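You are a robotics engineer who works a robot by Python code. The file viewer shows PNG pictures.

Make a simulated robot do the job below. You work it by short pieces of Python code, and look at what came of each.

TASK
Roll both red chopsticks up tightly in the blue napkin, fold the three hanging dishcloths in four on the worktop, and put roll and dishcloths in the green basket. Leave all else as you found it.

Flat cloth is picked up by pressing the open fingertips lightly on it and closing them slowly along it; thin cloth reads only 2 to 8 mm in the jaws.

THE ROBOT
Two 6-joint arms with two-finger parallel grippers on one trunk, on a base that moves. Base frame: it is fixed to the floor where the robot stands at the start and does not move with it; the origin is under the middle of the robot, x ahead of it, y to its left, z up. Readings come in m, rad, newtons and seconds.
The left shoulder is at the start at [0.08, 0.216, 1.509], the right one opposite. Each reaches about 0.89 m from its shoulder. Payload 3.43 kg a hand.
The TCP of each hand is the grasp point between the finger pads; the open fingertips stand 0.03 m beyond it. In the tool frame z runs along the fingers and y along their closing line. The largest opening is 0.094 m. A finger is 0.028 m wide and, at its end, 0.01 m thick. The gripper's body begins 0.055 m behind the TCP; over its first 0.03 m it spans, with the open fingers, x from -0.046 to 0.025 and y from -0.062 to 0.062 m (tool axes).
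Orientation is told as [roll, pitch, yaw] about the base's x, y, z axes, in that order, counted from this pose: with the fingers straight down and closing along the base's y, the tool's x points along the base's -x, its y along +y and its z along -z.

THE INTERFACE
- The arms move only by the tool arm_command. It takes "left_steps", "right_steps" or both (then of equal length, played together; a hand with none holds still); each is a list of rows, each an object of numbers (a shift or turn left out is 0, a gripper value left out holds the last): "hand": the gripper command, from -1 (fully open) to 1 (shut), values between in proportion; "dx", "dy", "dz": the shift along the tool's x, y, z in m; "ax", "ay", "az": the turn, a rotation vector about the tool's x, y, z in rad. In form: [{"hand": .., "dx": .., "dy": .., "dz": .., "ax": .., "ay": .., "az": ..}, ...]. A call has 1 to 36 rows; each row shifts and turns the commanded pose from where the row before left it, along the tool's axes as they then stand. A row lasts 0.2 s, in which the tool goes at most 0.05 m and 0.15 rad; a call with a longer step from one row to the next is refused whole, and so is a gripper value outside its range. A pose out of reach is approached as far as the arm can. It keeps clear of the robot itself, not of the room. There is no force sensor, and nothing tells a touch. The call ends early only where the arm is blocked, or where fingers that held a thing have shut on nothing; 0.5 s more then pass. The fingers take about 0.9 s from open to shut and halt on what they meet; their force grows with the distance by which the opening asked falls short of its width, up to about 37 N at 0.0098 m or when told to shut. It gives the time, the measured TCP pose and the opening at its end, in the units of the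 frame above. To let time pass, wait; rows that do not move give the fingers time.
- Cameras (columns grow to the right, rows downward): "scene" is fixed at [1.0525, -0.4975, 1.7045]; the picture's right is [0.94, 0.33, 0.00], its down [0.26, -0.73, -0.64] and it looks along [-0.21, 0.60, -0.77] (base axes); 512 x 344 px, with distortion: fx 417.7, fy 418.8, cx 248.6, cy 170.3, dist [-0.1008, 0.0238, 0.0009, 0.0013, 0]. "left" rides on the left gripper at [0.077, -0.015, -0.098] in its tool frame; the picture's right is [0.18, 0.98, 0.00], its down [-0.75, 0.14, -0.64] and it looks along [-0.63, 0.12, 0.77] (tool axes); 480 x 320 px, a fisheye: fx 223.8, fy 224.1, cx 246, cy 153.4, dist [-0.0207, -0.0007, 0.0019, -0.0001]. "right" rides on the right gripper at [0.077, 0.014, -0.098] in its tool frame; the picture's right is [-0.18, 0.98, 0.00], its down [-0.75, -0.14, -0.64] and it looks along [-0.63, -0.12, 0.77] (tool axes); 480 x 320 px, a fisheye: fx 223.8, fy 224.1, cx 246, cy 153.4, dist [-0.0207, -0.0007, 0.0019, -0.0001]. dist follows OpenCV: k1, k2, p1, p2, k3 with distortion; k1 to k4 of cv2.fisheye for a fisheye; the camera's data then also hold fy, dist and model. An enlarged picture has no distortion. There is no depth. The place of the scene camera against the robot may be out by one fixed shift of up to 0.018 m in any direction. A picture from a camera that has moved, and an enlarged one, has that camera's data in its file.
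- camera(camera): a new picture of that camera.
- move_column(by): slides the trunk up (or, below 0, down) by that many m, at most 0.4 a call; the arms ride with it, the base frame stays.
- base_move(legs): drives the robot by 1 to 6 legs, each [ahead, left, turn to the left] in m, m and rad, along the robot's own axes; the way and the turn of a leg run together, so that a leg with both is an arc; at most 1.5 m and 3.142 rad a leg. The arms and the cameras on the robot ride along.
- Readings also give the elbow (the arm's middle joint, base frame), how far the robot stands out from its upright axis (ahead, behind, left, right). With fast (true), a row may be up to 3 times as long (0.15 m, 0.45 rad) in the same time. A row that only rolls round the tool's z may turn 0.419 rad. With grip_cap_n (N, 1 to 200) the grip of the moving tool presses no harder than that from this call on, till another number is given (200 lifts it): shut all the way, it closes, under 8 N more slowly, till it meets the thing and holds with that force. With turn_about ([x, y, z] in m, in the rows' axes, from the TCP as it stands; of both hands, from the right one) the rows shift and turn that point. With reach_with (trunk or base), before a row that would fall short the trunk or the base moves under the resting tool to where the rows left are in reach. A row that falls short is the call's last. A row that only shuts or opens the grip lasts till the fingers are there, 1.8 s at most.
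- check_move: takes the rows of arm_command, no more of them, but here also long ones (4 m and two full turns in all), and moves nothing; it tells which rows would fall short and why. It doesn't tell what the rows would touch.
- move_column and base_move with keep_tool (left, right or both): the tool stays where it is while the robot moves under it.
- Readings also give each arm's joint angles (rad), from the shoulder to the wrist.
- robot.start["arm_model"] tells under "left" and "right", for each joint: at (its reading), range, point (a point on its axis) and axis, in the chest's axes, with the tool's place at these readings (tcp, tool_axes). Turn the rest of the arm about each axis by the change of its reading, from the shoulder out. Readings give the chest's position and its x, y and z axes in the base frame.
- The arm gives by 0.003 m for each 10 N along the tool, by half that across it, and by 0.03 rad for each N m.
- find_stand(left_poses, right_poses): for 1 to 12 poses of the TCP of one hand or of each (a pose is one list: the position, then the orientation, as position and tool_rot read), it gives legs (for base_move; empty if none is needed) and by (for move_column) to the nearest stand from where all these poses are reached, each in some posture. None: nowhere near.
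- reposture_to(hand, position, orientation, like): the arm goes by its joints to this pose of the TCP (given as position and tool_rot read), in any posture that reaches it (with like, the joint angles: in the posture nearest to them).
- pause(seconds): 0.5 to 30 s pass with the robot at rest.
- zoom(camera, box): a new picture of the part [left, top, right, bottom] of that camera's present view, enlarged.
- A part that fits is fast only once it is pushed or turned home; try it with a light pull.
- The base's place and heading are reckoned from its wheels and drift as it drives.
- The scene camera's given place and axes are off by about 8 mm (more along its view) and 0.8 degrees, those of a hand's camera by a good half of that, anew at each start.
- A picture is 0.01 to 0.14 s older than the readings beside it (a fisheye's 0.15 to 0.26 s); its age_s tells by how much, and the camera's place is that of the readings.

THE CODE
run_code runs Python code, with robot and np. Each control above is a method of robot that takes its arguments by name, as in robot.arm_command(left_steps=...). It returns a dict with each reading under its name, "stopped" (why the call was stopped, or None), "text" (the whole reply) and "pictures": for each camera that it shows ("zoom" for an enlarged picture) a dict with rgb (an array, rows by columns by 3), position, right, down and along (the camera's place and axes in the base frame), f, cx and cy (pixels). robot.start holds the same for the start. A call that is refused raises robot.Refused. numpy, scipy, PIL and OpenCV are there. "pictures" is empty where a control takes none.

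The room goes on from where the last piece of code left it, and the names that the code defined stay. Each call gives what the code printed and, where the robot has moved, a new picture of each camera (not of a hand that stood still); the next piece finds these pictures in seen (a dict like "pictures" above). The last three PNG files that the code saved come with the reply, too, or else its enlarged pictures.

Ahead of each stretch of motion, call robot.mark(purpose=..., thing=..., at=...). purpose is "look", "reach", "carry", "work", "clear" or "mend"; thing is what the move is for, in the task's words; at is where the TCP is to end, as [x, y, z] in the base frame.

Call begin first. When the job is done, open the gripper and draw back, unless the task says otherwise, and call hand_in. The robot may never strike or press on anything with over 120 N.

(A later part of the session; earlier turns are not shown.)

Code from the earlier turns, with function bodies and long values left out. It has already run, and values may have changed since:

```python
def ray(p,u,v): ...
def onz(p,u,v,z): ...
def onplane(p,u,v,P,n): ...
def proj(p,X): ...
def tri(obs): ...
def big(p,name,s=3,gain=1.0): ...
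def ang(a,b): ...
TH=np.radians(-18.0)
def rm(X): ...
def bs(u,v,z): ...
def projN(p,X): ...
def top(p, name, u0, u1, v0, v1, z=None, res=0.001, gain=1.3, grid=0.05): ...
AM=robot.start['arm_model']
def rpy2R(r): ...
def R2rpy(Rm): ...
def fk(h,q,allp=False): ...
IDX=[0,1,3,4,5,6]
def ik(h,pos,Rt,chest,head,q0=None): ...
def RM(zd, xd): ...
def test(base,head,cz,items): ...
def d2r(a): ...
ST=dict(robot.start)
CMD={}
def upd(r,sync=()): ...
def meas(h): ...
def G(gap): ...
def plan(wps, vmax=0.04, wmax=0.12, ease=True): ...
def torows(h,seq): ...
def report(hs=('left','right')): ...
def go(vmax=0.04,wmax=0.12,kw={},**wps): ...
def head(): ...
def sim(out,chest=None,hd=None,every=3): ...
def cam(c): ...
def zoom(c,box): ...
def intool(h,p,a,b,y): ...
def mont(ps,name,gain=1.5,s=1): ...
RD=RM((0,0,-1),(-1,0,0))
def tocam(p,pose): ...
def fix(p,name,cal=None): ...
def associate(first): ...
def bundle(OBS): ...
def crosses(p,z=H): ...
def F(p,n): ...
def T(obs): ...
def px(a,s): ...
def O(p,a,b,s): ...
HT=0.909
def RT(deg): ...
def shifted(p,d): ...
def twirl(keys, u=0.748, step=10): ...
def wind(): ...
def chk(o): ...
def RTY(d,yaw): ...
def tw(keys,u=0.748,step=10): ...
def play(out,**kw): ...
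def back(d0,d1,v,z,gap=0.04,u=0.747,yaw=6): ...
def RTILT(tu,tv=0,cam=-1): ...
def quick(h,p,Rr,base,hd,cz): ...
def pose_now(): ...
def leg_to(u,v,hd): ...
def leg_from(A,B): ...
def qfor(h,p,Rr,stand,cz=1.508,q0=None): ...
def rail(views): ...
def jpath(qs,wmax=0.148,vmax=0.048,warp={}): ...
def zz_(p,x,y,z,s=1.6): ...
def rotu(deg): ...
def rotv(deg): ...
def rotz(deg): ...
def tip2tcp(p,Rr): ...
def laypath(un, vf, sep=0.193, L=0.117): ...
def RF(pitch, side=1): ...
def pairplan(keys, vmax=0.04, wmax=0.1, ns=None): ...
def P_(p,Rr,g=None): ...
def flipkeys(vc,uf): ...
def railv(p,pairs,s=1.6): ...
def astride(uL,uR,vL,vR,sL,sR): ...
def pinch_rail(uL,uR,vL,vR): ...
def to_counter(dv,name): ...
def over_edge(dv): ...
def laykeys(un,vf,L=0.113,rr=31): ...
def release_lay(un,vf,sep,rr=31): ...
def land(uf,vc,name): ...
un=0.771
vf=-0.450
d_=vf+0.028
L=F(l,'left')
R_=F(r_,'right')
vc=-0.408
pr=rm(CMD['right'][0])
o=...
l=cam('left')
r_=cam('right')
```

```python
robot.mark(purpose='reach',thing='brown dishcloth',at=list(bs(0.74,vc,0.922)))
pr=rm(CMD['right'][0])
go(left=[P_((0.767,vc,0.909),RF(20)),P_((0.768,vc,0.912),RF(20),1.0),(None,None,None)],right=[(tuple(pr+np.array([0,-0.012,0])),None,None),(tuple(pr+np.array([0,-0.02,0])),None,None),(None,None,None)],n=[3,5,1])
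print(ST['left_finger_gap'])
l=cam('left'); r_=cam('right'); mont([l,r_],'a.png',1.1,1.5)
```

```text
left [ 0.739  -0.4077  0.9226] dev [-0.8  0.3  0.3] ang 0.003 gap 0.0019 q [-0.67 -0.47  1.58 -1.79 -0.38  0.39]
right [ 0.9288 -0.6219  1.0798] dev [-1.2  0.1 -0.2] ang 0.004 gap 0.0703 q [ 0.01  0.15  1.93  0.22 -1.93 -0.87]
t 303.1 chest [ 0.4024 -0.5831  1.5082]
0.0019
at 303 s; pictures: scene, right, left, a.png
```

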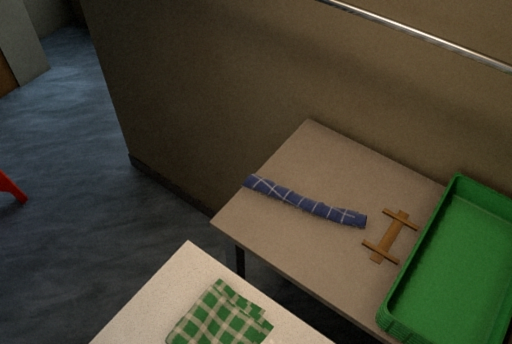

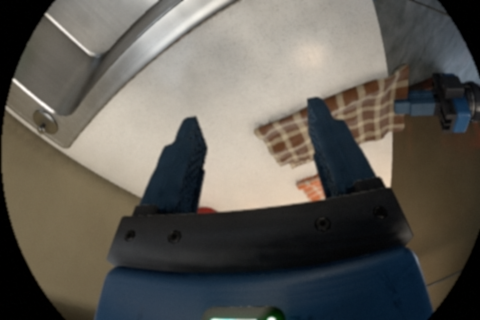

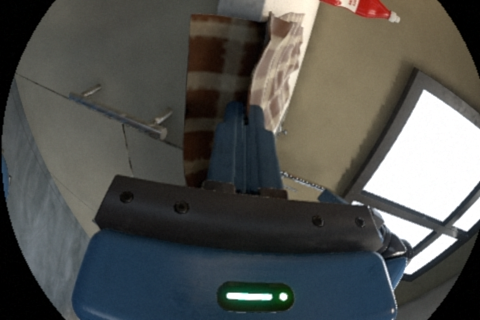

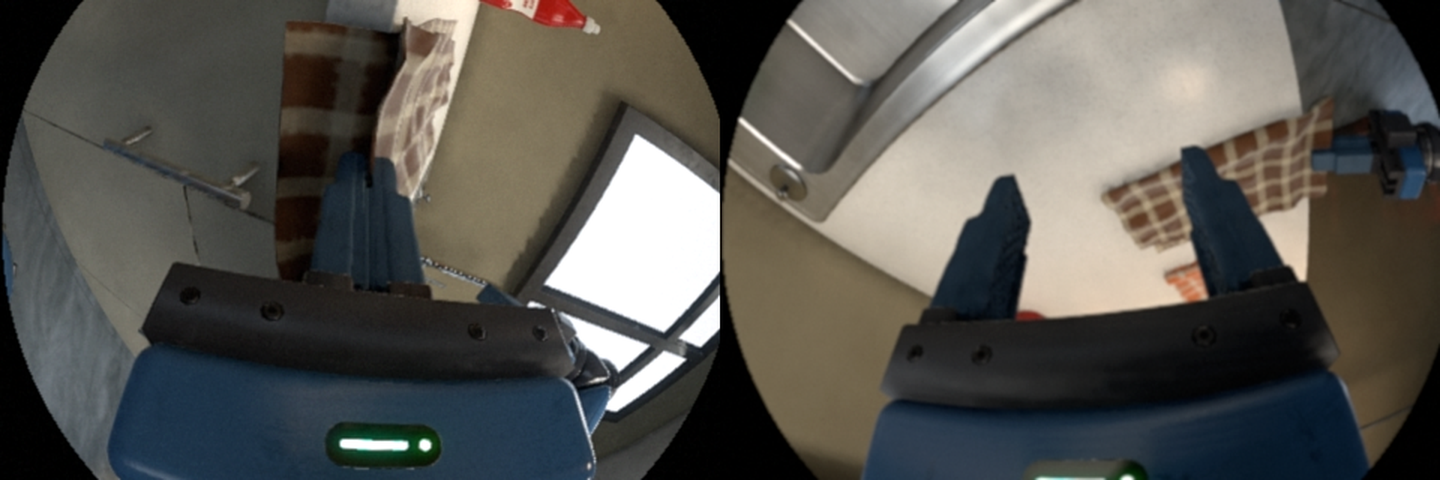

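```python
L1=F(l,'left'); L0=shifted(L1,(-0.0359,-0.0002,-0.0001))
print('bottom corner',T([O(L0,330,20,1.5),O(L1,287,22,1.5)]))
print('stripe1',T([O(L0,321,97,1.5),O(L1,281,113,1.5)]))
print('stripe2',T([O(L0,315,152,1.5),O(L1,279,172,1.5)]))
print('stripe3',T([O(L0,309,207,1.5),O(L1,276,230,1.5)]))
print('top corner',T([O(L0,417,17,1.5),O(L1,407,18,1.5)]))
z1=zoom('left',(150,0,330,200)); z2=zoom('right',(330,40,450,160))
mont([z1,z2],'a.png',1.5,1)
```

```text
bottom corner (array([ 0.7495, -0.3415,  0.8763]), [0.0002, 0.0002])
stripe1 (array([ 0.7557, -0.3818,  0.8745]), [0.0009, 0.0009])
stripe2 (array([ 0.7668, -0.4194,  0.8693]), [0.0019, 0.0019])
stripe3 (array([ 0.7702, -0.4624,  0.867 ]), [0.0027, 0.0027])
top corner (array([ 0.8865, -0.336 ,  0.8871]), [0.0009, 0.0009])
at 303 s; pictures: a.png
```

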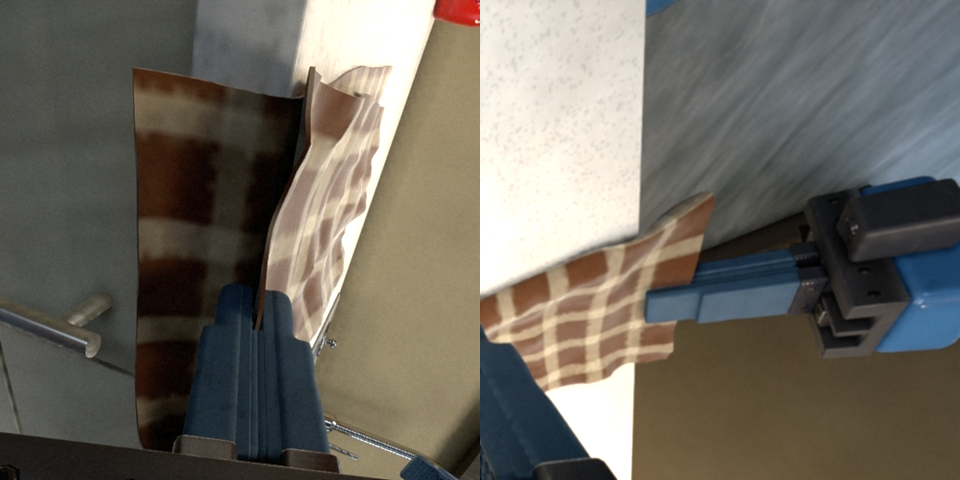

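```python
robot.mark(purpose='mend',thing='brown dishcloth',at=list(bs(0.728,vc,0.924)))
o=plan(dict(left=[P_((0.756,vc,0.914),rotz(6)@RF(18))],n=[3])); print(chk(o)); play(o)
l=cam('left'); r_=cam('right'); L2=F(l,'left'); R2=F(r_,'right')
z1=zoom('left',(150,0,330,200)); z2=zoom('right',(240,40,440,200))
mont([z1,z2],'a.png',1.5,1)
mont([top(R2,None,0.68,1.08,-0.56,-0.24,HT+0.005,gain=1.1)],'b.png',1,2)
```

```text
every row is in reach
left [ 0.7272 -0.4106  0.9234] dev [-0.5  0.4  0.1] ang 0.003 gap 0.0019 q [-0.88 -0.46  1.55 -1.67 -0.67  0.39]
t 304.2 chest [ 0.4024 -0.583   1.5082]
at 304 s; pictures: scene, left, a.png, b.png
```

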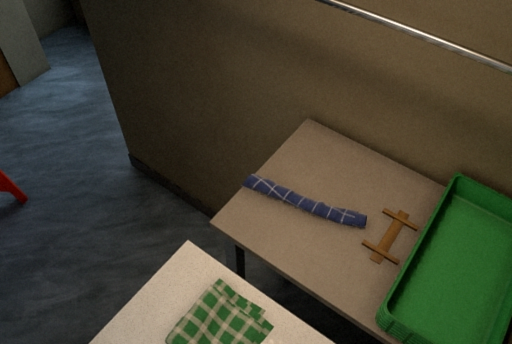

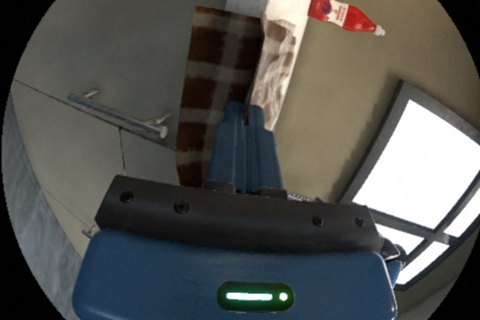

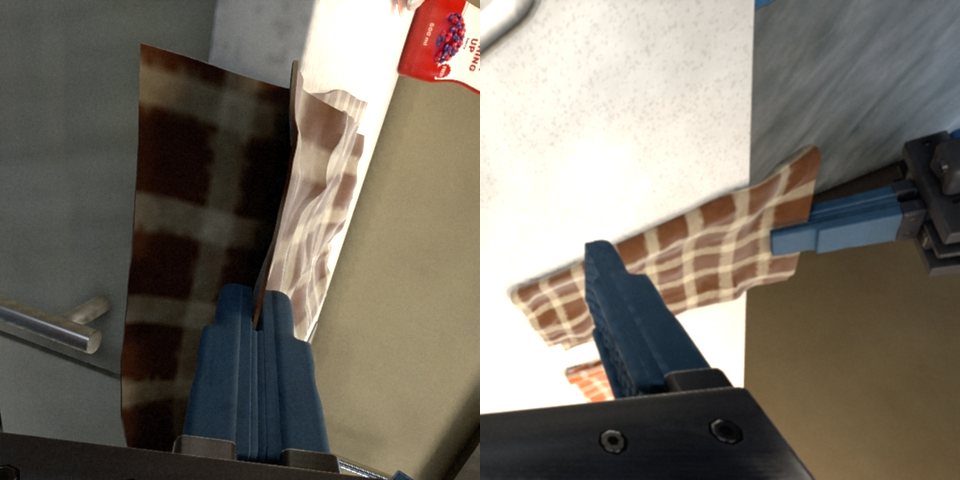

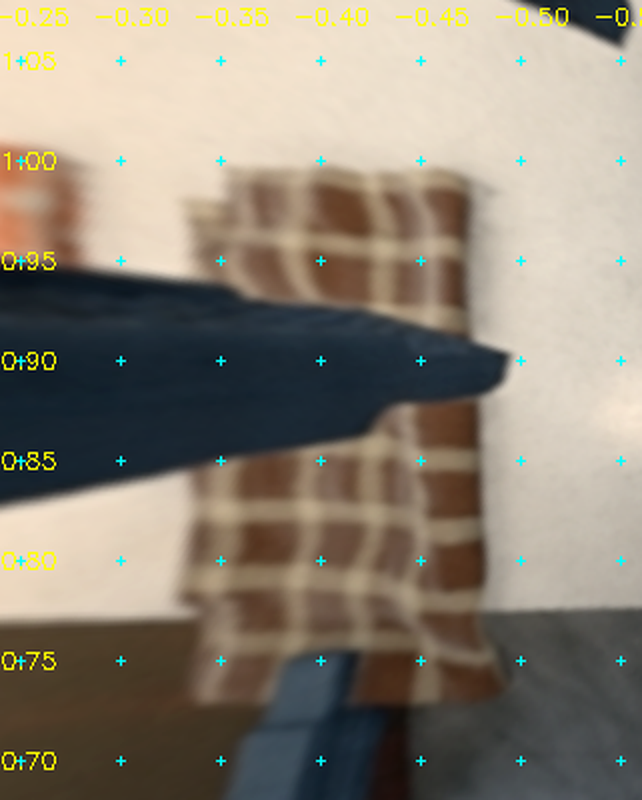

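```python
Z1=F(z1,'left')
print(z1['rgb'].shape)
for (x,y),v in (((141,44),-0.3415),((133,200),-0.382),((127,310),-0.41),((122,390),-0.44),((293,62),-0.340)):
    print([rm(onplane(Z1,x,y,bs(0,v+dv,0),bs(0,1,0))).round(4) for dv in (0.004,0,-0.004)])
# the same rays cut at given u
for (x,y) in ((141,44),(133,200),(127,310),(122,390)):
    print([rm(onplane(Z1,x,y,bs(u,0,0),bs(1,0,0))).round(4) for u in (0.745,0.755,0.765)])
# slab lower edge
for (x,y) in ((216,5),(210,55)): print('slab',rm(onplane(Z1,x,y,bs(0.771,0,0),bs(1,0,0))).round(4))
for (x,y) in ((314,5),(303,60)): print('slab top',rm(onplane(Z1,x,y,bs(0.771,0,0),bs(1,0,0))).round(4))
```

```text
(480, 480, 3)
[array([ 0.7449, -0.3375,  0.8718]), array([ 0.6604, -0.3415,  0.9193]), array([ 0.5759, -0.3455,  0.9669])]
[array([ 0.7529, -0.378 ,  0.8675]), array([ 0.7683, -0.382 ,  0.8589]), array([ 0.7836, -0.386 ,  0.8502])]
[array([ 0.7321, -0.406 ,  0.8792]), array([ 0.7393, -0.41  ,  0.8752]), array([ 0.7464, -0.414 ,  0.8712])]
[array([ 0.7301, -0.436 ,  0.8802]), array([ 0.7349, -0.44  ,  0.8775]), array([ 0.7396, -0.444 ,  0.8748])]
[array([ 0.7129, -0.336 ,  0.9198]), array([ 0.6627, -0.34  ,  0.9319]), array([ 0.6126, -0.344 ,  0.9439])]
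[array([ 0.745 , -0.3375,  0.8717]), array([ 0.755 , -0.337 ,  0.8661]), array([ 0.765 , -0.3365,  0.8604])]
[array([ 0.745 , -0.376 ,  0.8719]), array([ 0.755 , -0.3786,  0.8663]), array([ 0.765 , -0.3812,  0.8607])]
[array([ 0.745 , -0.4132,  0.872 ]), array([ 0.755 , -0.4188,  0.8664]), array([ 0.765 , -0.4244,  0.8608])]
[array([ 0.745 , -0.4485,  0.8718]), array([ 0.755 , -0.4569,  0.8662]), array([ 0.765 , -0.4653,  0.8605])]
slab [ 0.771  -0.3229  0.8801]
slab [ 0.771  -0.3346  0.8802]
slab top [ 0.771  -0.3181  0.9083]
slab top [ 0.771  -0.3303  0.9087]
at 304 s; pictures: none, as the robot has not moved
```

```python
print('handle',T([O(L0,137,128,1.5),O(L1,105,146,1.5)]))
def LW(u,z,gap,p,g=None):
    a=np.radians(p); return P_((u+gap/2*np.sin(a),vc,z+gap/2*np.cos(a)),RF(p),G(gap) if g is None else g)
robot.mark(purpose='mend',thing='brown dishcloth',at=list(bs(0.705,vc,0.902)))
o=plan(dict(left=[P_((0.7555,vc,0.914),rotz(5)@RF(18),G(0.03)),P_((0.752,vc,0.913),rotz(4)@RF(17),G(0.05)),P_((0.736,vc,0.908),rotz(1)@RF(12),-1.0),LW(0.730,0.851,0.094,7,-1.0)],n=[1,1,2,2]))
print(chk(o)); play(o)
l=cam('left'); L3=F(l,'left'); z1=zoom('left',(130,0,330,200)); Z3=F(z1,'left')
mont([z1],'a.png',1.5,1.5)
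```

```text
handle (array([ 0.7598, -0.4415,  0.6977]), [0.0002, 0.0002])
every row is in reach
left [ 0.7063 -0.4077  0.9017] dev [0.3 0.3 0.4] ang 0.004 gap 0.0937 q [-0.85 -0.43  1.28 -2.27 -0.79  0.96]
t 305.7 chest [ 0.4027 -0.5831  1.5082]
at 306 s; pictures: scene, left, a.png
```

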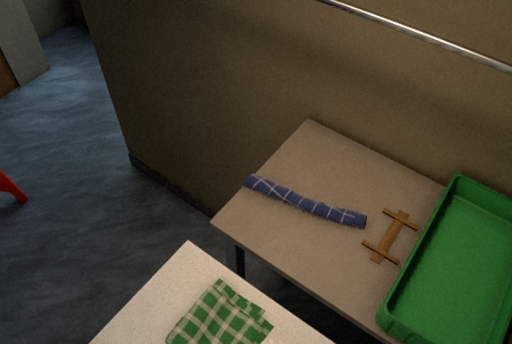

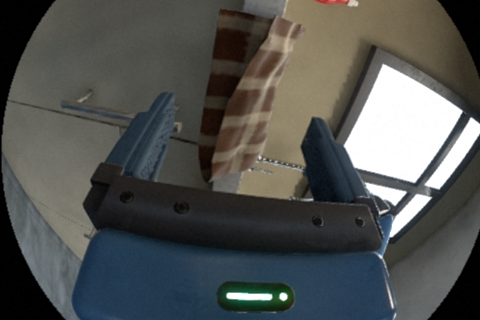

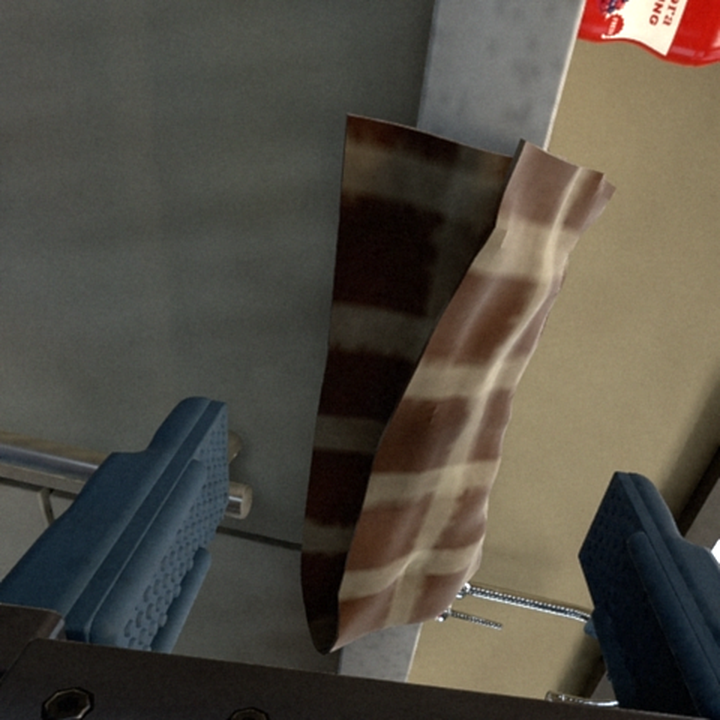

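```python
print('bottom corner',T([(Z1,141,44),O(Z3,347,115,1.5)]))
print('top corner',[rm(onplane(Z3,px(522,1.5),px(141,1.5),bs(u,0,0),bs(1,0,0))).round(4) for u in (0.72,0.73,0.74)])
print('stripe1',T([(Z1,136,203),O(Z3,329,325,1.5)]))
print('stripe2',T([(Z1,127,297),O(Z3,316,433,1.5)]))
print('stripe3',T([(Z1,122,390),O(Z3,303,540,1.5)]))
for (x,y) in ((329,325),(316,433),(303,540),(405,385),(368,492)):
    print([rm(onplane(Z3,px(x,1.5),px(y,1.5),bs(u,0,0),bs(1,0,0))).round(4) for u in (0.735,0.745,0.755,0.765)])
for (x,y) in ((431,20),(419,120),(580,20),(553,140)): print('slab',rm(onplane(Z3,px(x,1.5),px(y,1.5),bs(0.771,0,0),bs(1,0,0))).round(4))
```

```text
bottom corner (array([ 0.7491, -0.3374,  0.8693]), [0.0001, 0.0001])
top corner [array([ 0.72  , -0.3338,  0.9031]), array([ 0.73  , -0.3342,  0.9033]), array([ 0.74  , -0.3346,  0.9036])]
stripe1 (array([ 0.7535, -0.379 ,  0.8682]), [0.0002, 0.0002])
stripe2 (array([ 0.7558, -0.4119,  0.8662]), [0.0018, 0.0018])
stripe3 (array([ 0.7609, -0.4569,  0.8636]), [0.0039, 0.0039])
[array([ 0.735 , -0.373 ,  0.8722]), array([ 0.745 , -0.3764,  0.87  ]), array([ 0.755 , -0.3797,  0.8678]), array([ 0.765 , -0.3831,  0.8656])]
[array([ 0.735 , -0.3988,  0.8711]), array([ 0.745 , -0.4041,  0.8689]), array([ 0.755 , -0.4095,  0.8666]), array([ 0.765 , -0.4148,  0.8643])]
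[array([ 0.735 , -0.4317,  0.8698]), array([ 0.745 , -0.4395,  0.8674]), array([ 0.755 , -0.4474,  0.865 ]), array([ 0.765 , -0.4552,  0.8627])]
[array([ 0.735 , -0.3822,  0.8903]), array([ 0.745 , -0.3863,  0.8896]), array([ 0.755 , -0.3903,  0.8888]), array([ 0.765 , -0.3944,  0.888 ])]
[array([ 0.735 , -0.4119,  0.8856]), array([ 0.745 , -0.4183,  0.8844]), array([ 0.755 , -0.4246,  0.8833]), array([ 0.765 , -0.4309,  0.8821])]
slab [ 0.771  -0.3198  0.8803]
slab [ 0.771  -0.3364  0.8808]
slab [ 0.771  -0.3144  0.9101]
slab [ 0.771  -0.3342  0.9109]
at 306 s; pictures: none, as the robot has not moved
```

```python
robot.mark(purpose='reach',thing='brown dishcloth',at=list(bs(0.738,vc,0.921)))
K=[LW(0.770,0.853,0.094,7,-1.0),LW(0.770,0.865,0.086,7),LW(0.757,0.874,0.078,7),LW(0.748,0.885,0.064,7),LW(0.747,0.897,0.048,8),LW(0.756,0.905,0.036,11),LW(0.766,0.908,0.024,15),P_((0.767,vc,0.912),RF(18),1.0),(None,None,None)]
o=plan(dict(left=K,n=[3,1,1,1,1,1,2,3,1])); print(chk(o)); play(o)
l=cam('left'); z1=zoom('left',(150,0,330,200)); z2=zoom('right',(240,40,440,200))
mont([z1,z2],'a.png',1.5,1)
```

```text
every row is in reach
left [ 0.7381 -0.4074  0.9216] dev [-0.3  0.6  0.3] ang 0.004 gap 0.0065 q [-0.68 -0.46  1.54 -1.93 -0.42  0.53]
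t 309.1 chest [ 0.4024 -0.5831  1.5082]
at 309 s; pictures: scene, left, a.png
```

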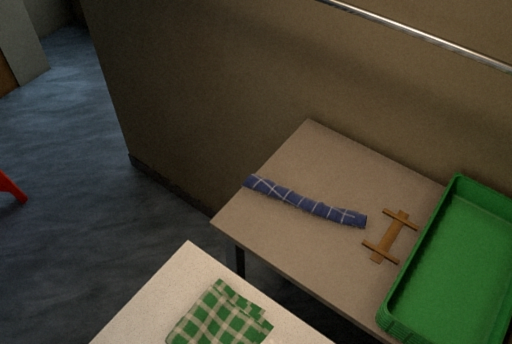

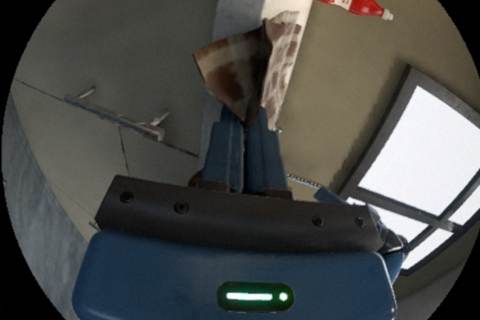

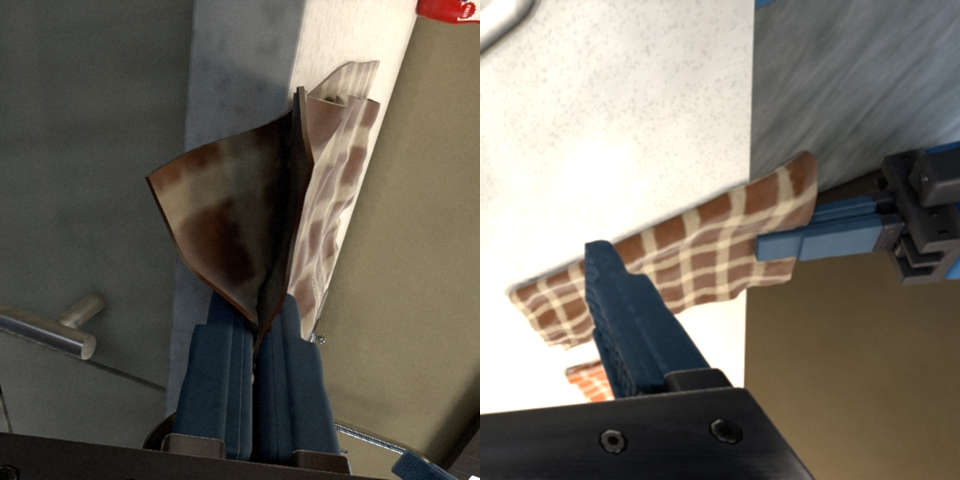

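```python
uf=0.942
robot.mark(purpose='work',thing='brown dishcloth',at=list(bs(uf,vc,0.954)))
o=plan(dict(left=flipkeys(vc,uf)[:6],n=[3]*6)); print(chk(o)); play(o)
l=cam('left'); r_=cam('right'); L4=F(l,'left'); R4=F(r_,'right')
z2=zoom('right',(240,40,440,200))
mont([l,z2],'a.png',1.2,1.5)
mont([top(R4,None,0.72,1.08,-0.56,-0.24,HT+0.005,gain=1.1),top(L4,None,0.72,1.08,-0.56,-0.24,HT+0.005,gain=1.1)],'b.png',1,2)
```

```text
every row is in reach
left [ 0.9341 -0.4074  0.9817] dev [0.1 0.6 0.9] ang 0.005 gap 0.0063 q [-0.37  0.47  1.18  0.   -1.64 -1.47]
t 313.3 chest [ 0.4027 -0.5831  1.5082]
at 314 s; pictures: scene, left, a.png, b.png
```

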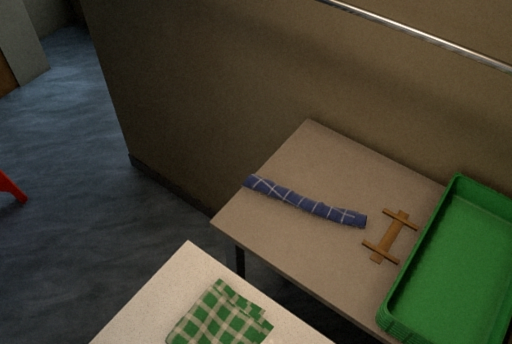

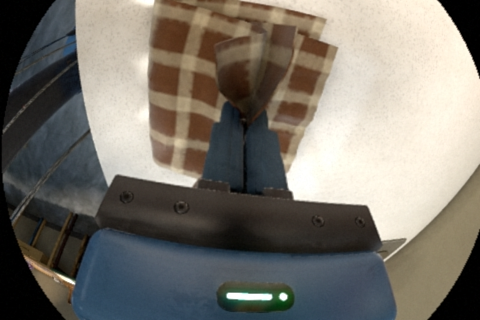

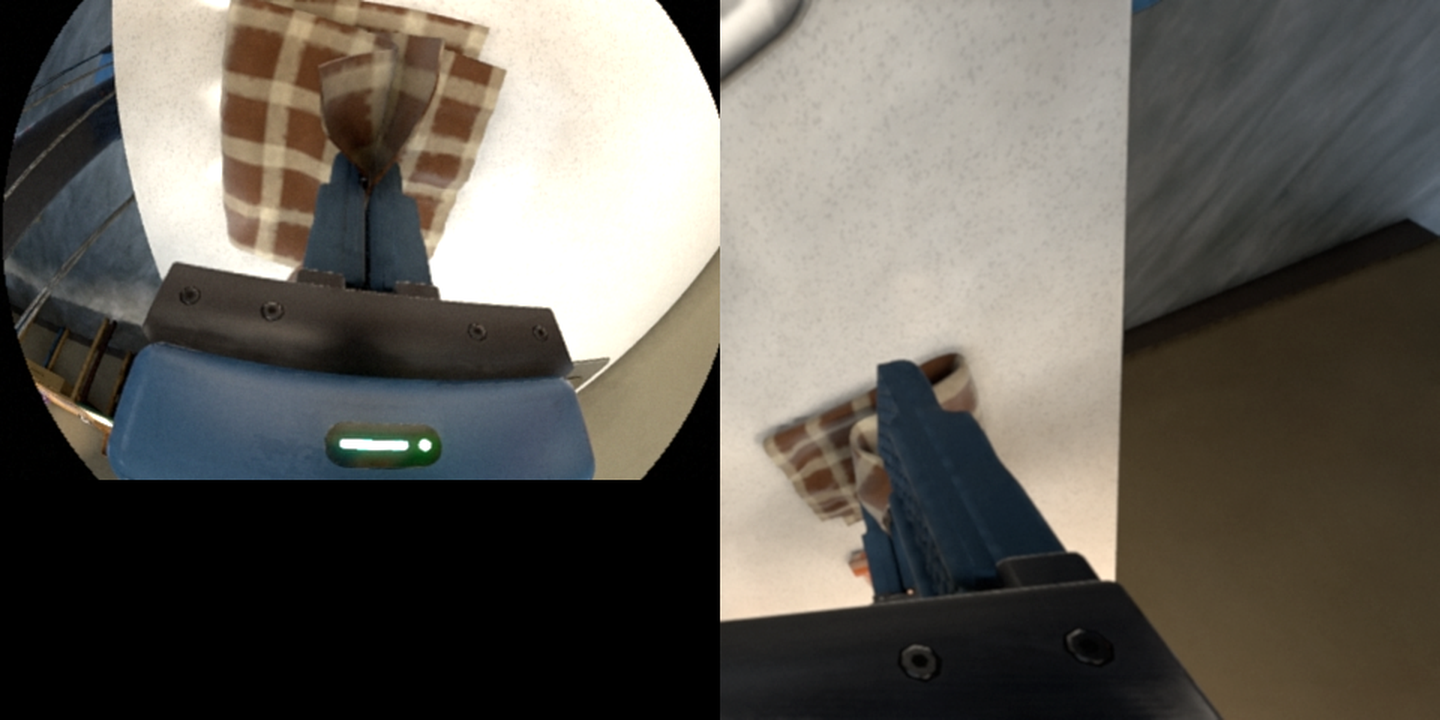

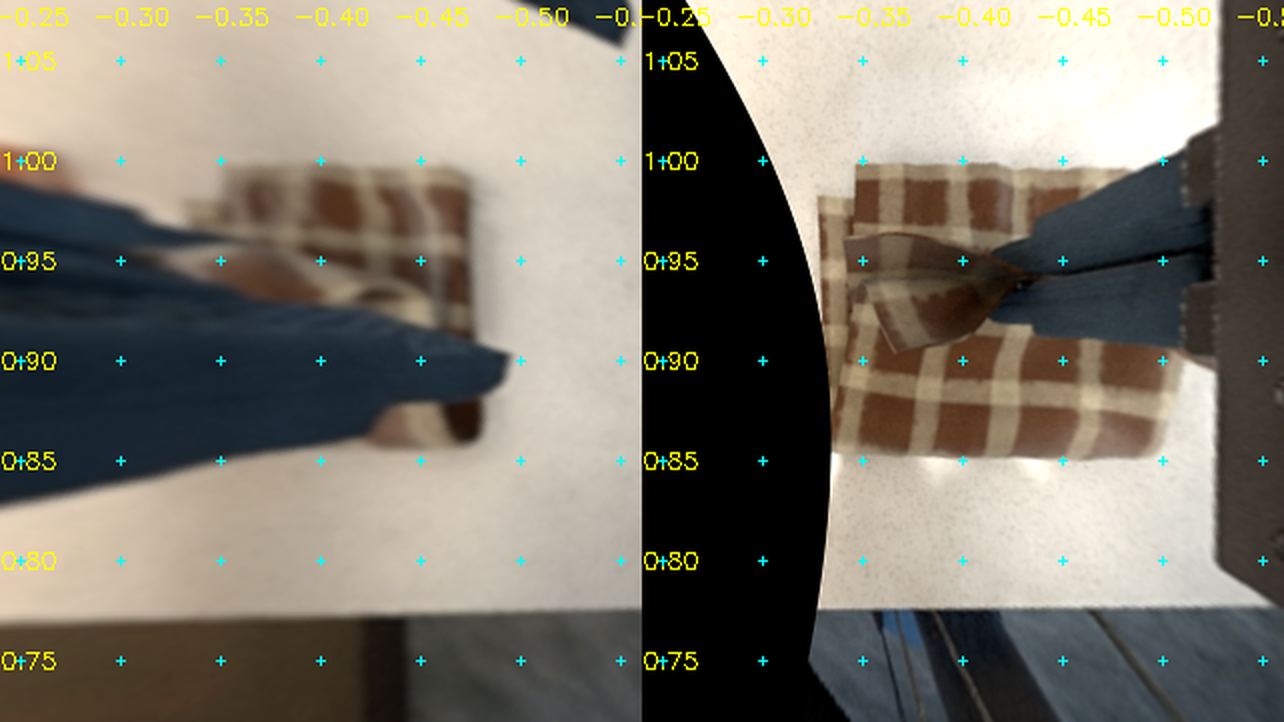

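```python
uf=0.943
o=plan(dict(left=[P_((uf-0.003,vc,0.938),RF(96)),P_((uf,vc,0.926),RF(102))],n=[2,2])); print(chk(o)); play(o)
robot.mark(purpose='clear',thing='brown dishcloth',at=list(bs(uf+0.01,vc,1.06)))
o=plan(dict(left=[P_((uf+0.006,vc,0.930),RF(102),G(0.03)),P_((uf+0.007,vc,0.931),RF(102)),P_((uf+0.008,vc,0.932),RF(102)),P_((uf+0.022,vc,0.952),RF(97)),P_((uf+0.024,vc,0.98),RF(92)),P_((uf+0.005,vc,1.03),RF(84))],n=[1,1,1,2,1,2])); print(chk(o)); play(o)
l=cam('left'); r_=cam('right'); L4=F(l,'left'); R4=F(r_,'right')
z2=zoom('right',(240,40,440,200)); z1=zoom('left',(130,0,370,200))
mont([z1,z2],'a.png',1.2,1.5)
mont([top(R4,None,0.72,1.08,-0.56,-0.24,HT+0.012,gain=1.1),top(L4,None,0.72,1.08,-0.56,-0.24,HT+0.012,gain=1.1)],'b.png',1,2)
```

```text
every row is in reach
left [ 0.9494 -0.4076  0.9562] dev [0.2 0.4 0.9] ang 0.004 gap 0.0063 q [-0.36  0.74  0.61  0.02 -1.55 -1.48]
t 318.1 chest [ 0.4033 -0.5833  1.5082]
every row is in reach
left [ 0.9446 -0.4074  1.0603] dev [-0.2  0.6  0.5] ang 0.002 gap 0.0302 q [-0.38  0.45  1.44 -0.01 -1.79 -1.47]
t 320.4 chest [ 0.4031 -0.5831  1.5082]
at 320 s; pictures: scene, left, a.png, b.png
```

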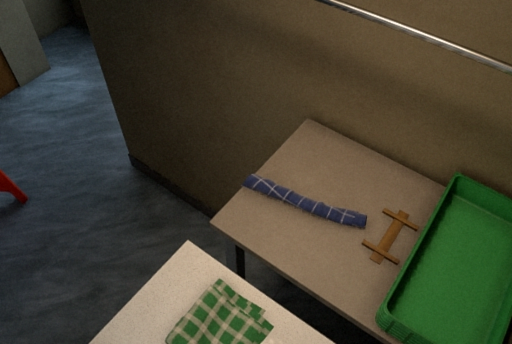

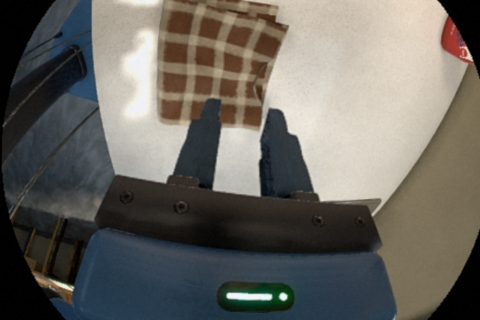

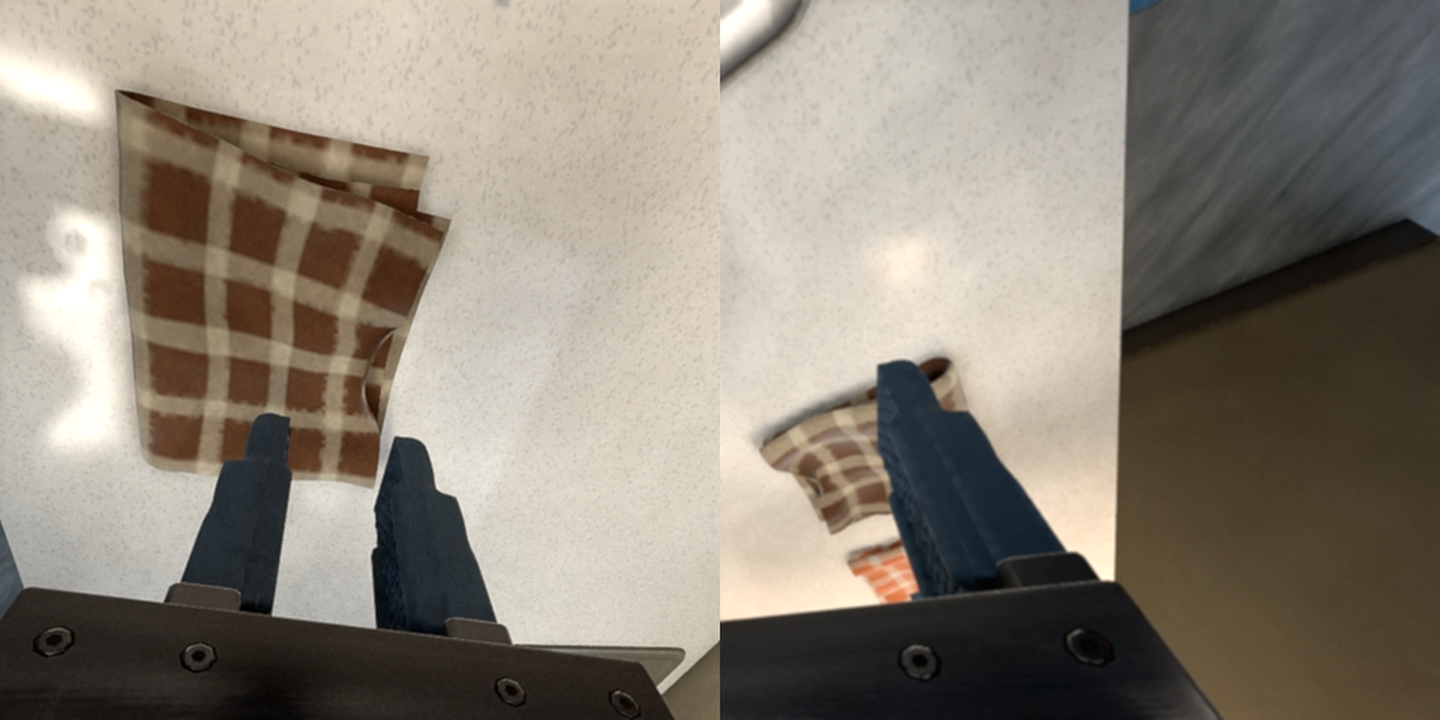

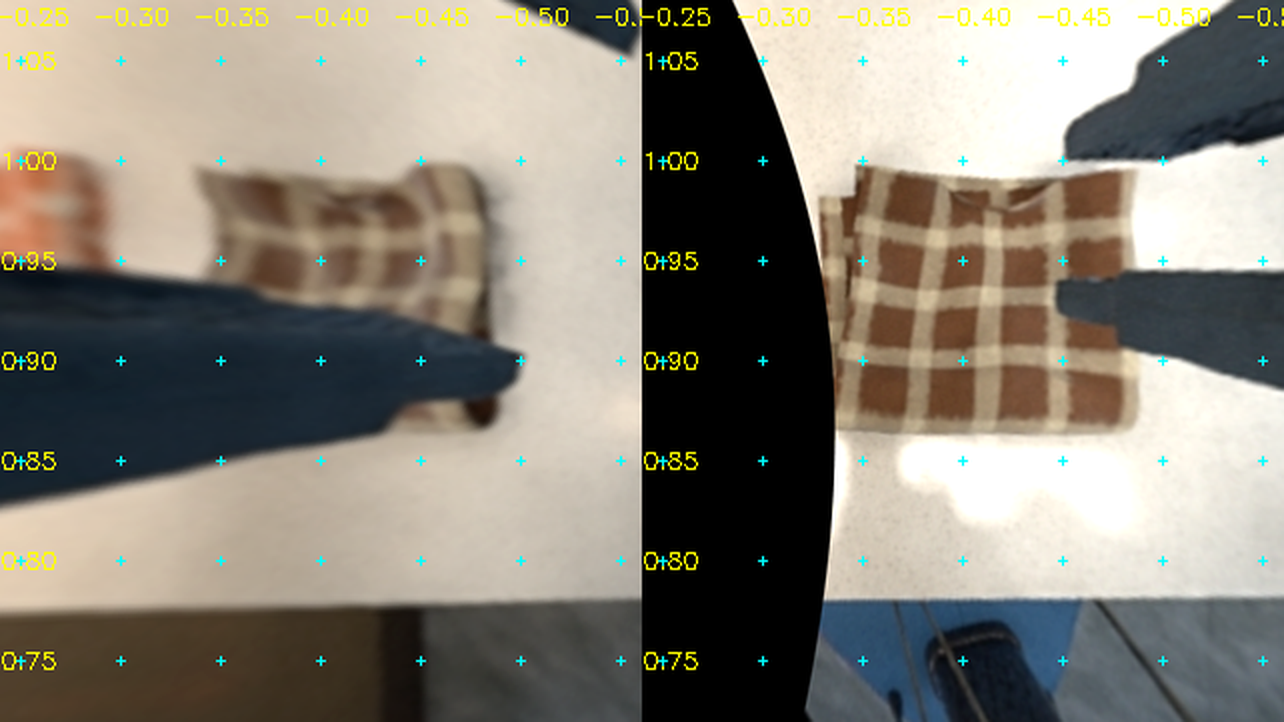

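```python
print(IDX)
am=robot.start['arm_model']['left']
print([ (j['range']) for j in (am['joints'] if 'joints' in am else [])] if isinstance(am,dict) else am)
print({k:v for k,v in ST.items() if 'stand' in k or 'out' in k})
sc=cam('scene'); S=shifted(F(sc,'scene'),(0.003,0,0))
zb=zoom('scene',(360,160,512,344)); ZB=shifted(F(zb,'scene'),(0.003,0,0))
zr=zoom('scene',(230,150,380,250)); ZR=shifted(F(zr,'scene'),(0.003,0,0))
big(zb,'a.png',2,1.6); big(zr,'b.png',2,1.8)
mont([top(S,None,1.10,1.42,0.15,0.65,0.912,gain=1.6),top(S,None,1.10,1.42,0.15,0.65,0.982,gain=1.6)],'c.png',1,1.4)
```

```text
[0, 1, 3, 4, 5, 6]
[]
{'stands out': [0.62, 0.4, 0.36, 0.34], "left joints allow a turn about the tool's z of": [1.396, -4.363], "right joints allow a turn about the tool's z of": [3.84, -2.094], 'right hand out of reach, approached as far as the arm can': "row 3 (row 3: the arm would meet the robot's body; short by 0.007 m and 0.035 rad)", 'left hand out of reach, approached as far as the arm can': "row 6 (row 6: the arm would meet the robot's body; short by 0.005 m and 0.0 rad)"}
at 320 s; pictures: a.png, b.png, c.png
```

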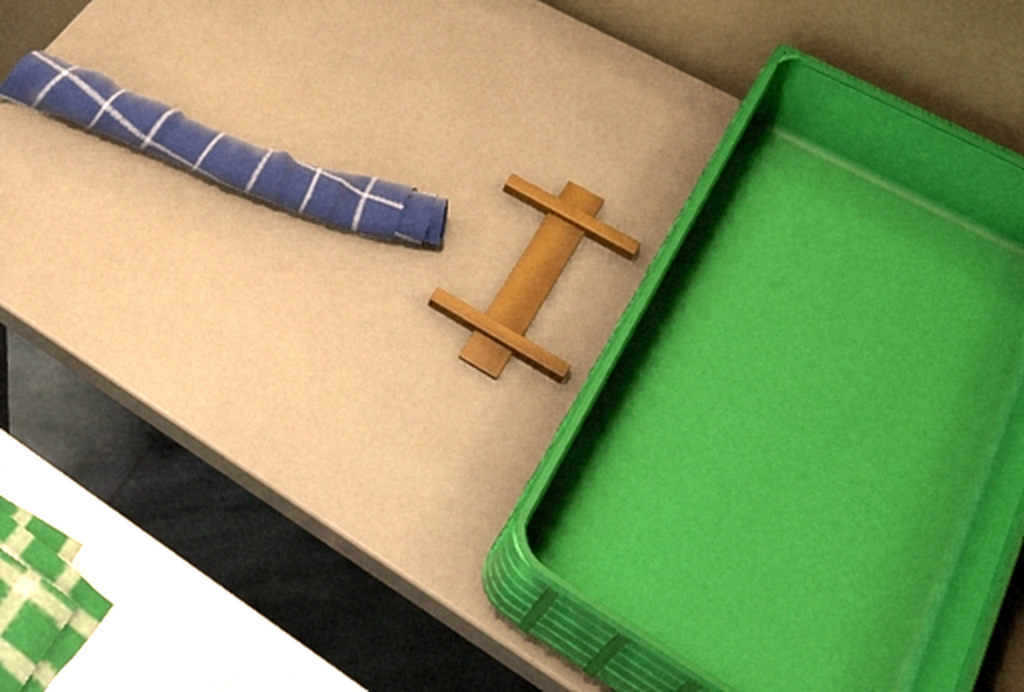

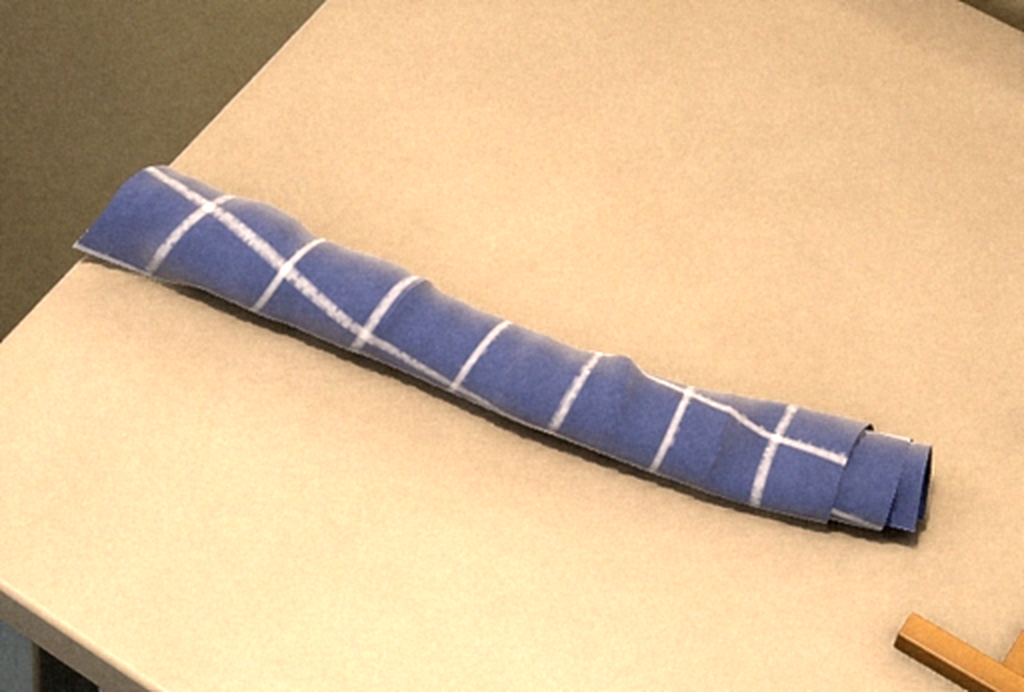

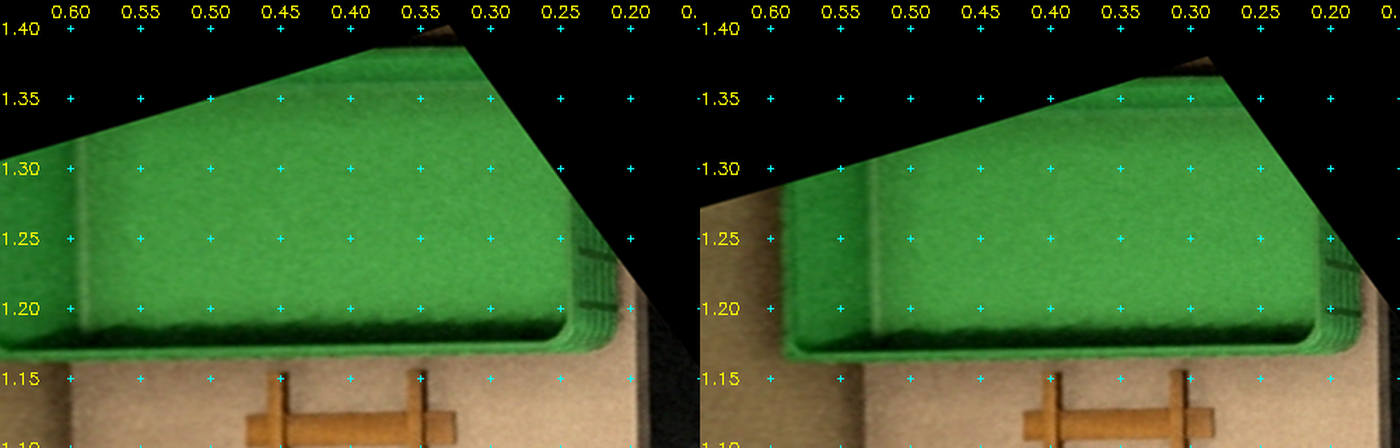

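```python
print(np.array(AM['left']['range'])[IDX].round(2)); print(np.array(AM['right']['range'])[IDX].round(2))
RROLL=rotz(8)@RD
tests={'bstart':((1.335,0.295,1.04),RF(60)),'bend':((1.235,0.295,0.93),RF(88)),'bstart2':((1.335,0.46,1.04),RF(60)),'bend2':((1.235,0.46,0.93),RF(88)),'over':((1.20,0.30,1.13),RF(62)),
 'roll':((0.91,0.347,0.912),RROLL),'rollup':((0.95,0.347,1.02),RROLL),'rollover':((1.195,0.41,1.01),RF(85)),'rollput':((1.20,0.41,0.915),RF(88)),'orange':((0.895,-0.205,0.92),RF(84)),'green':((0.90,0.02,0.92),RF(86)),'greenup':((0.97,0.04,1.08),RF(66))}
res=[]
for v in (0.0,0.04,0.08,0.12,0.16,0.20):
  for hd in (-30,-45,-55,-65):
    for cz in (1.36,1.40,1.44,1.48,1.508):
        rs={k:quick('left',tip2tcp(p,R_),R_,(0.425,v),hd,cz) for k,(p,R_) in tests.items()}
        if all('q6' in r for r in rs.values()):
            res.append((max(r['q6'] for r in rs.values()),max(r['D'] for r in rs.values()),v,hd,cz,max(r['q1'] for r in rs.values()),min(r['q1'] for r in rs.values()),max(rs,key=lambda k:rs[k]['q6'])))
for r in sorted(res)[:25]: print(r)
```

```text
[[-1.87  1.87]
 [-1.15  2.16]
 [ 0.03  2.57]
 [-2.86  2.86]
 [-2.01  2.01]
 [-3.    3.  ]]
[[-1.87  1.87]
 [-1.15  2.16]
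 [ 0.03  2.57]
 [-2.86  2.86]
 [-2.01  2.01]
 [-3.    3.  ]]
(np.float64(2.15), np.float64(0.672), 0.2, -55, 1.44, np.float64(1.3), np.float64(-0.16), 'rollup')
(np.float64(2.15), np.float64(0.673), 0.2, -45, 1.44, np.float64(1.06), np.float64(-0.35), 'rollup')
(np.float64(2.15), np.float64(0.679), 0.2, -65, 1.44, np.float64(1.6), np.float64(0.03), 'rollup')
(np.float64(2.27), np.float64(0.677), 0.2, -30, 1.4, np.float64(0.71), np.float64(-0.6), 'rollup')
(np.float64(2.27), np.float64(0.68), 0.16, -65, 1.4, np.float64(1.72), np.float64(0.08), 'rollup')
(np.float64(2.28), np.float64(0.669), 0.16, -45, 1.4, np.float64(1.12), np.float64(-0.31), 'rollup')
(np.float64(2.28), np.float64(0.67), 0.16, -55, 1.4, np.float64(1.42), np.float64(-0.13), 'rollup')
(np.float64(2.29), np.float64(0.657), 0.2, -55, 1.4, np.float64(1.3), np.float64(-0.16), 'rollup')
(np.float64(2.29), np.float64(0.658), 0.2, -45, 1.4, np.float64(1.06), np.float64(-0.35), 'rollup')
(np.float64(2.29), np.float64(0.664), 0.2, -65, 1.4, np.float64(1.6), np.float64(0.03), 'rollup')
(np.float64(2.39), np.float64(0.672), 0.16, -30, 1.36, np.float64(0.77), np.float64(-0.56), 'rollup')
(np.float64(2.4), np.float64(0.664), 0.2, -30, 1.36, np.float64(0.71), np.float64(-0.6), 'rollup')
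(np.float64(2.4), np.float64(0.67), 0.12, -45, 1.36, np.float64(1.23), np.float64(-0.27), 'rollup')
(np.float64(2.4), np.float64(0.673), 0.12, -55, 1.36, np.float64(1.53), np.float64(-0.08), 'rollup')
(np.float64(2.41), np.float64(0.667), 0.16, -65, 1.36, np.float64(1.72), np.float64(0.08), 'rollup')
(np.float64(2.42), np.float64(0.656), 0.16, -45, 1.36, np.float64(1.12), np.float64(-0.31), 'rollup')
(np.float64(2.42), np.float64(0.657), 0.16, -55, 1.36, np.float64(1.42), np.float64(-0.13), 'rollup')
(np.float64(2.43), np.float64(0.643), 0.2, -55, 1.36, np.float64(1.3), np.float64(-0.16), 'rollup')
(np.float64(2.43), np.float64(0.645), 0.2, -45, 1.36, np.float64(1.06), np.float64(-0.35), 'rollup')
(np.float64(2.43), np.float64(0.651), 0.2, -65, 1.36, np.float64(1.6), np.float64(0.03), 'rollup')
at 320 s; pictures: none, as the robot has not moved
```

```python
tests['rollup']=((0.98,0.36,1.01),rotz(-10)@RTILT(16))
tests['orangeup']=((0.97,-0.2,1.08),RF(66)); tests['orangepre']=((0.88,-0.205,0.97),RF(78))
tests['greenpre']=((0.89,0.02,0.97),RF(76))
q00=np.array(ST['left_joint angles'])
for stand,cz in (((0.42,0.19,-52),1.44),((0.42,0.19,-52),1.46),((0.42,0.16,-45),1.42)):
    print(stand,cz)
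    for k,(p,R_) in tests.items():
        q,e,P=ik('left',bs(*tip2tcp(p,R_)),R_,bs(stand[0],stand[1],cz),TH+np.radians(stand[2]),q00)
        print('  %-9s e %.3f'%(k,e),q[IDX].round(2),'el',rm(P[3]).round(2),'wr',rm(P[5]).round(2))
```

```text
(0.42, 0.19, -52) 1.44
  bstart    e 0.000 [ 0.97  0.71  1.15  0.03 -1.33 -1.63] el [0.9  0.28 1.19] wr [1.22 0.29 1.24]
  bend      e 0.000 [ 0.97  0.74  0.85  0.   -1.55 -1.63] el [0.91 0.28 1.2 ] wr [1.23 0.29 1.16]
  bstart2   e 0.000 [ 1.24  0.83  0.92  0.17 -1.25 -1.92] el [0.92 0.36 1.22] wr [1.22 0.46 1.24]
  bend2     e 0.000 [ 1.24  0.94  0.45  0.01 -1.36 -1.9 ] el [0.94 0.36 1.26] wr [1.23 0.46 1.16]
  over      e 0.000 [ 1.    0.49  1.87  0.04 -1.87 -1.64] el [0.84 0.28 1.14] wr [1.09 0.3  1.34]
  roll      e 0.000 [ 1.22 -0.18  2.08 -0.   -1.91 -0.17] el [0.61 0.25 1.08] wr [0.91 0.35 1.15]
  rollup    e 0.000 [ 1.29 -0.04  2.25  0.16 -1.97 -0.48] el [0.66 0.27 1.08] wr [0.92 0.37 1.24]
  rollover  e 0.000 [ 1.18  0.64  1.28  0.02 -1.83 -1.84] el [0.87 0.33 1.17] wr [1.17 0.41 1.24]
  rollput   e 0.000 [ 1.17  0.67  0.92  0.01 -1.56 -1.84] el [0.88 0.33 1.18] wr [1.19 0.41 1.15]
  orange    e 0.000 [-0.2   0.48  1.26 -0.09 -1.7  -0.48] el [0.73 0.08 1.14] wr [ 0.87 -0.2   1.15]
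  green     e 0.000 [ 0.13 -0.01  1.94 -0.05 -1.88 -0.81] el [0.66 0.24 1.08] wr [0.88 0.02 1.15]
  greenup   e 0.009 [ 0.15  0.09  2.29 -0.32 -2.01 -1.01] el [0.69 0.21 1.08] wr [0.87 0.04 1.29]
  orangeup  e 0.000 [-0.19  0.58  1.56 -0.39 -1.91 -0.65] el [0.74 0.06 1.16] wr [ 0.87 -0.2   1.29]
  orangepre e 0.000 [-0.27  0.45  1.46 -0.2  -1.82 -0.45] el [0.71 0.08 1.13] wr [ 0.83 -0.2   1.2 ]
  greenpre  e 0.000 [ 0.02 -0.07  2.14 -0.2  -1.92 -0.76] el [0.65 0.25 1.08] wr [0.83 0.02 1.2 ]
(0.42, 0.19, -52) 1.46
  bstart    e 0.000 [ 0.97  0.7   1.1   0.03 -1.28 -1.63] el [0.9  0.28 1.21] wr [1.22 0.29 1.24]
  bend      e 0.000 [ 0.97  0.75  0.76  0.   -1.48 -1.63] el [0.91 0.28 1.22] wr [1.23 0.29 1.16]
  bstart2   e 0.000 [ 1.24  0.83  0.86  0.18 -1.19 -1.93] el [0.92 0.36 1.24] wr [1.22 0.46 1.24]
  bend2     e 0.003 [ 1.24  1.02  0.22  0.01 -1.2  -1.9 ] el [0.95 0.37 1.3 ] wr [1.22 0.46 1.17]
  over      e 0.000 [ 1.    0.46  1.85  0.04 -1.82 -1.64] el [0.83 0.28 1.15] wr [1.09 0.3  1.34]
  roll      e 0.000 [ 1.22 -0.19  2.03 -0.   -1.84 -0.17] el [0.61 0.25 1.1 ] wr [0.91 0.35 1.15]
  rollup    e 0.000 [ 1.29 -0.07  2.21  0.15 -1.9  -0.49] el [0.65 0.26 1.1 ] wr [0.92 0.37 1.24]
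  rollover  e 0.000 [ 1.18  0.62  1.24  0.02 -1.78 -1.84] el [0.87 0.33 1.19] wr [1.17 0.41 1.24]
  rollput   e 0.000 [ 1.17  0.68  0.84  0.01 -1.49 -1.84] el [0.89 0.33 1.2 ] wr [1.19 0.41 1.15]
  orange    e 0.000 [-0.2   0.48  1.2  -0.09 -1.63 -0.47] el [0.73 0.08 1.16] wr [ 0.87 -0.2   1.15]
  green     e 0.000 [ 0.13 -0.02  1.89 -0.05 -1.82 -0.81] el [0.66 0.24 1.1 ] wr [0.88 0.02 1.15]
  greenup   e 0.000 [ 0.16  0.08  2.25 -0.31 -2.   -1.  ] el [0.69 0.21 1.1 ] wr [0.87 0.04 1.29]
  orangeup  e 0.000 [-0.19  0.55  1.53 -0.39 -1.86 -0.63] el [0.74 0.06 1.17] wr [ 0.87 -0.2   1.29]
  orangepre e 0.000 [-0.27  0.44  1.41 -0.2  -1.77 -0.44] el [0.71 0.09 1.15] wr [ 0.83 -0.2   1.2 ]
  greenpre  e 0.000 [ 0.02 -0.09  2.1  -0.2  -1.85 -0.75] el [0.64 0.26 1.1 ] wr [0.83 0.02 1.2 ]
(0.42, 0.16, -45) 1.42
  bstart    e 0.000 [ 0.85  0.76  1.12  0.03 -1.36 -1.64] el [0.9  0.27 1.18] wr [1.22 0.29 1.24]
  bend      e 0.000 [ 0.85  0.78  0.84  0.   -1.58 -1.64] el [0.91 0.27 1.19] wr [1.23 0.29 1.16]
  bstart2   e 0.000 [ 1.12  0.89  0.87  0.17 -1.27 -1.91] el [0.92 0.36 1.22] wr [1.22 0.46 1.24]
  bend2     e 0.000 [ 1.11  1.    0.39  0.01 -1.36 -1.9 ] el [0.94 0.36 1.26] wr [1.23 0.46 1.16]
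  over      e 0.000 [ 0.88  0.55  1.85  0.05 -1.91 -1.64] el [0.85 0.28 1.13] wr [1.09 0.3  1.34]
  roll      e 0.000 [ 1.1  -0.13  2.11 -0.   -1.98 -0.17] el [0.62 0.25 1.06] wr [0.91 0.35 1.15]
  rollup    e 0.004 [ 1.17  0.01  2.26  0.16 -2.01 -0.47] el [0.67 0.27 1.06] wr [0.91 0.37 1.23]
  rollover  e 0.000 [ 1.06  0.68  1.26  0.02 -1.86 -1.84] el [0.88 0.33 1.16] wr [1.17 0.41 1.24]
  rollput   e 0.000 [ 1.05  0.71  0.91  0.01 -1.59 -1.84] el [0.88 0.33 1.17] wr [1.19 0.41 1.15]
  orange    e 0.000 [-0.3   0.49  1.31 -0.09 -1.75 -0.5 ] el [0.72 0.08 1.12] wr [ 0.87 -0.2   1.15]
  green     e 0.000 [ 0.04  0.01  1.98 -0.05 -1.94 -0.84] el [0.66 0.23 1.06] wr [0.88 0.02 1.15]
  greenup   e 0.018 [ 0.06  0.12  2.31 -0.32 -2.01 -1.05] el [0.69 0.2  1.06] wr [0.86 0.05 1.28]
  orangeup  e 0.000 [-0.29  0.6   1.58 -0.39 -1.94 -0.68] el [0.74 0.05 1.14] wr [ 0.87 -0.2   1.29]
  orangepre e 0.000 [-0.37  0.47  1.5  -0.2  -1.87 -0.48] el [0.71 0.08 1.11] wr [ 0.83 -0.2   1.2 ]
  greenpre  e 0.000 [-0.07 -0.03  2.18 -0.2  -1.98 -0.81] el [0.65 0.24 1.06] wr [0.83 0.02 1.2 ]
at 320 s; pictures: none, as the robot has not moved
```

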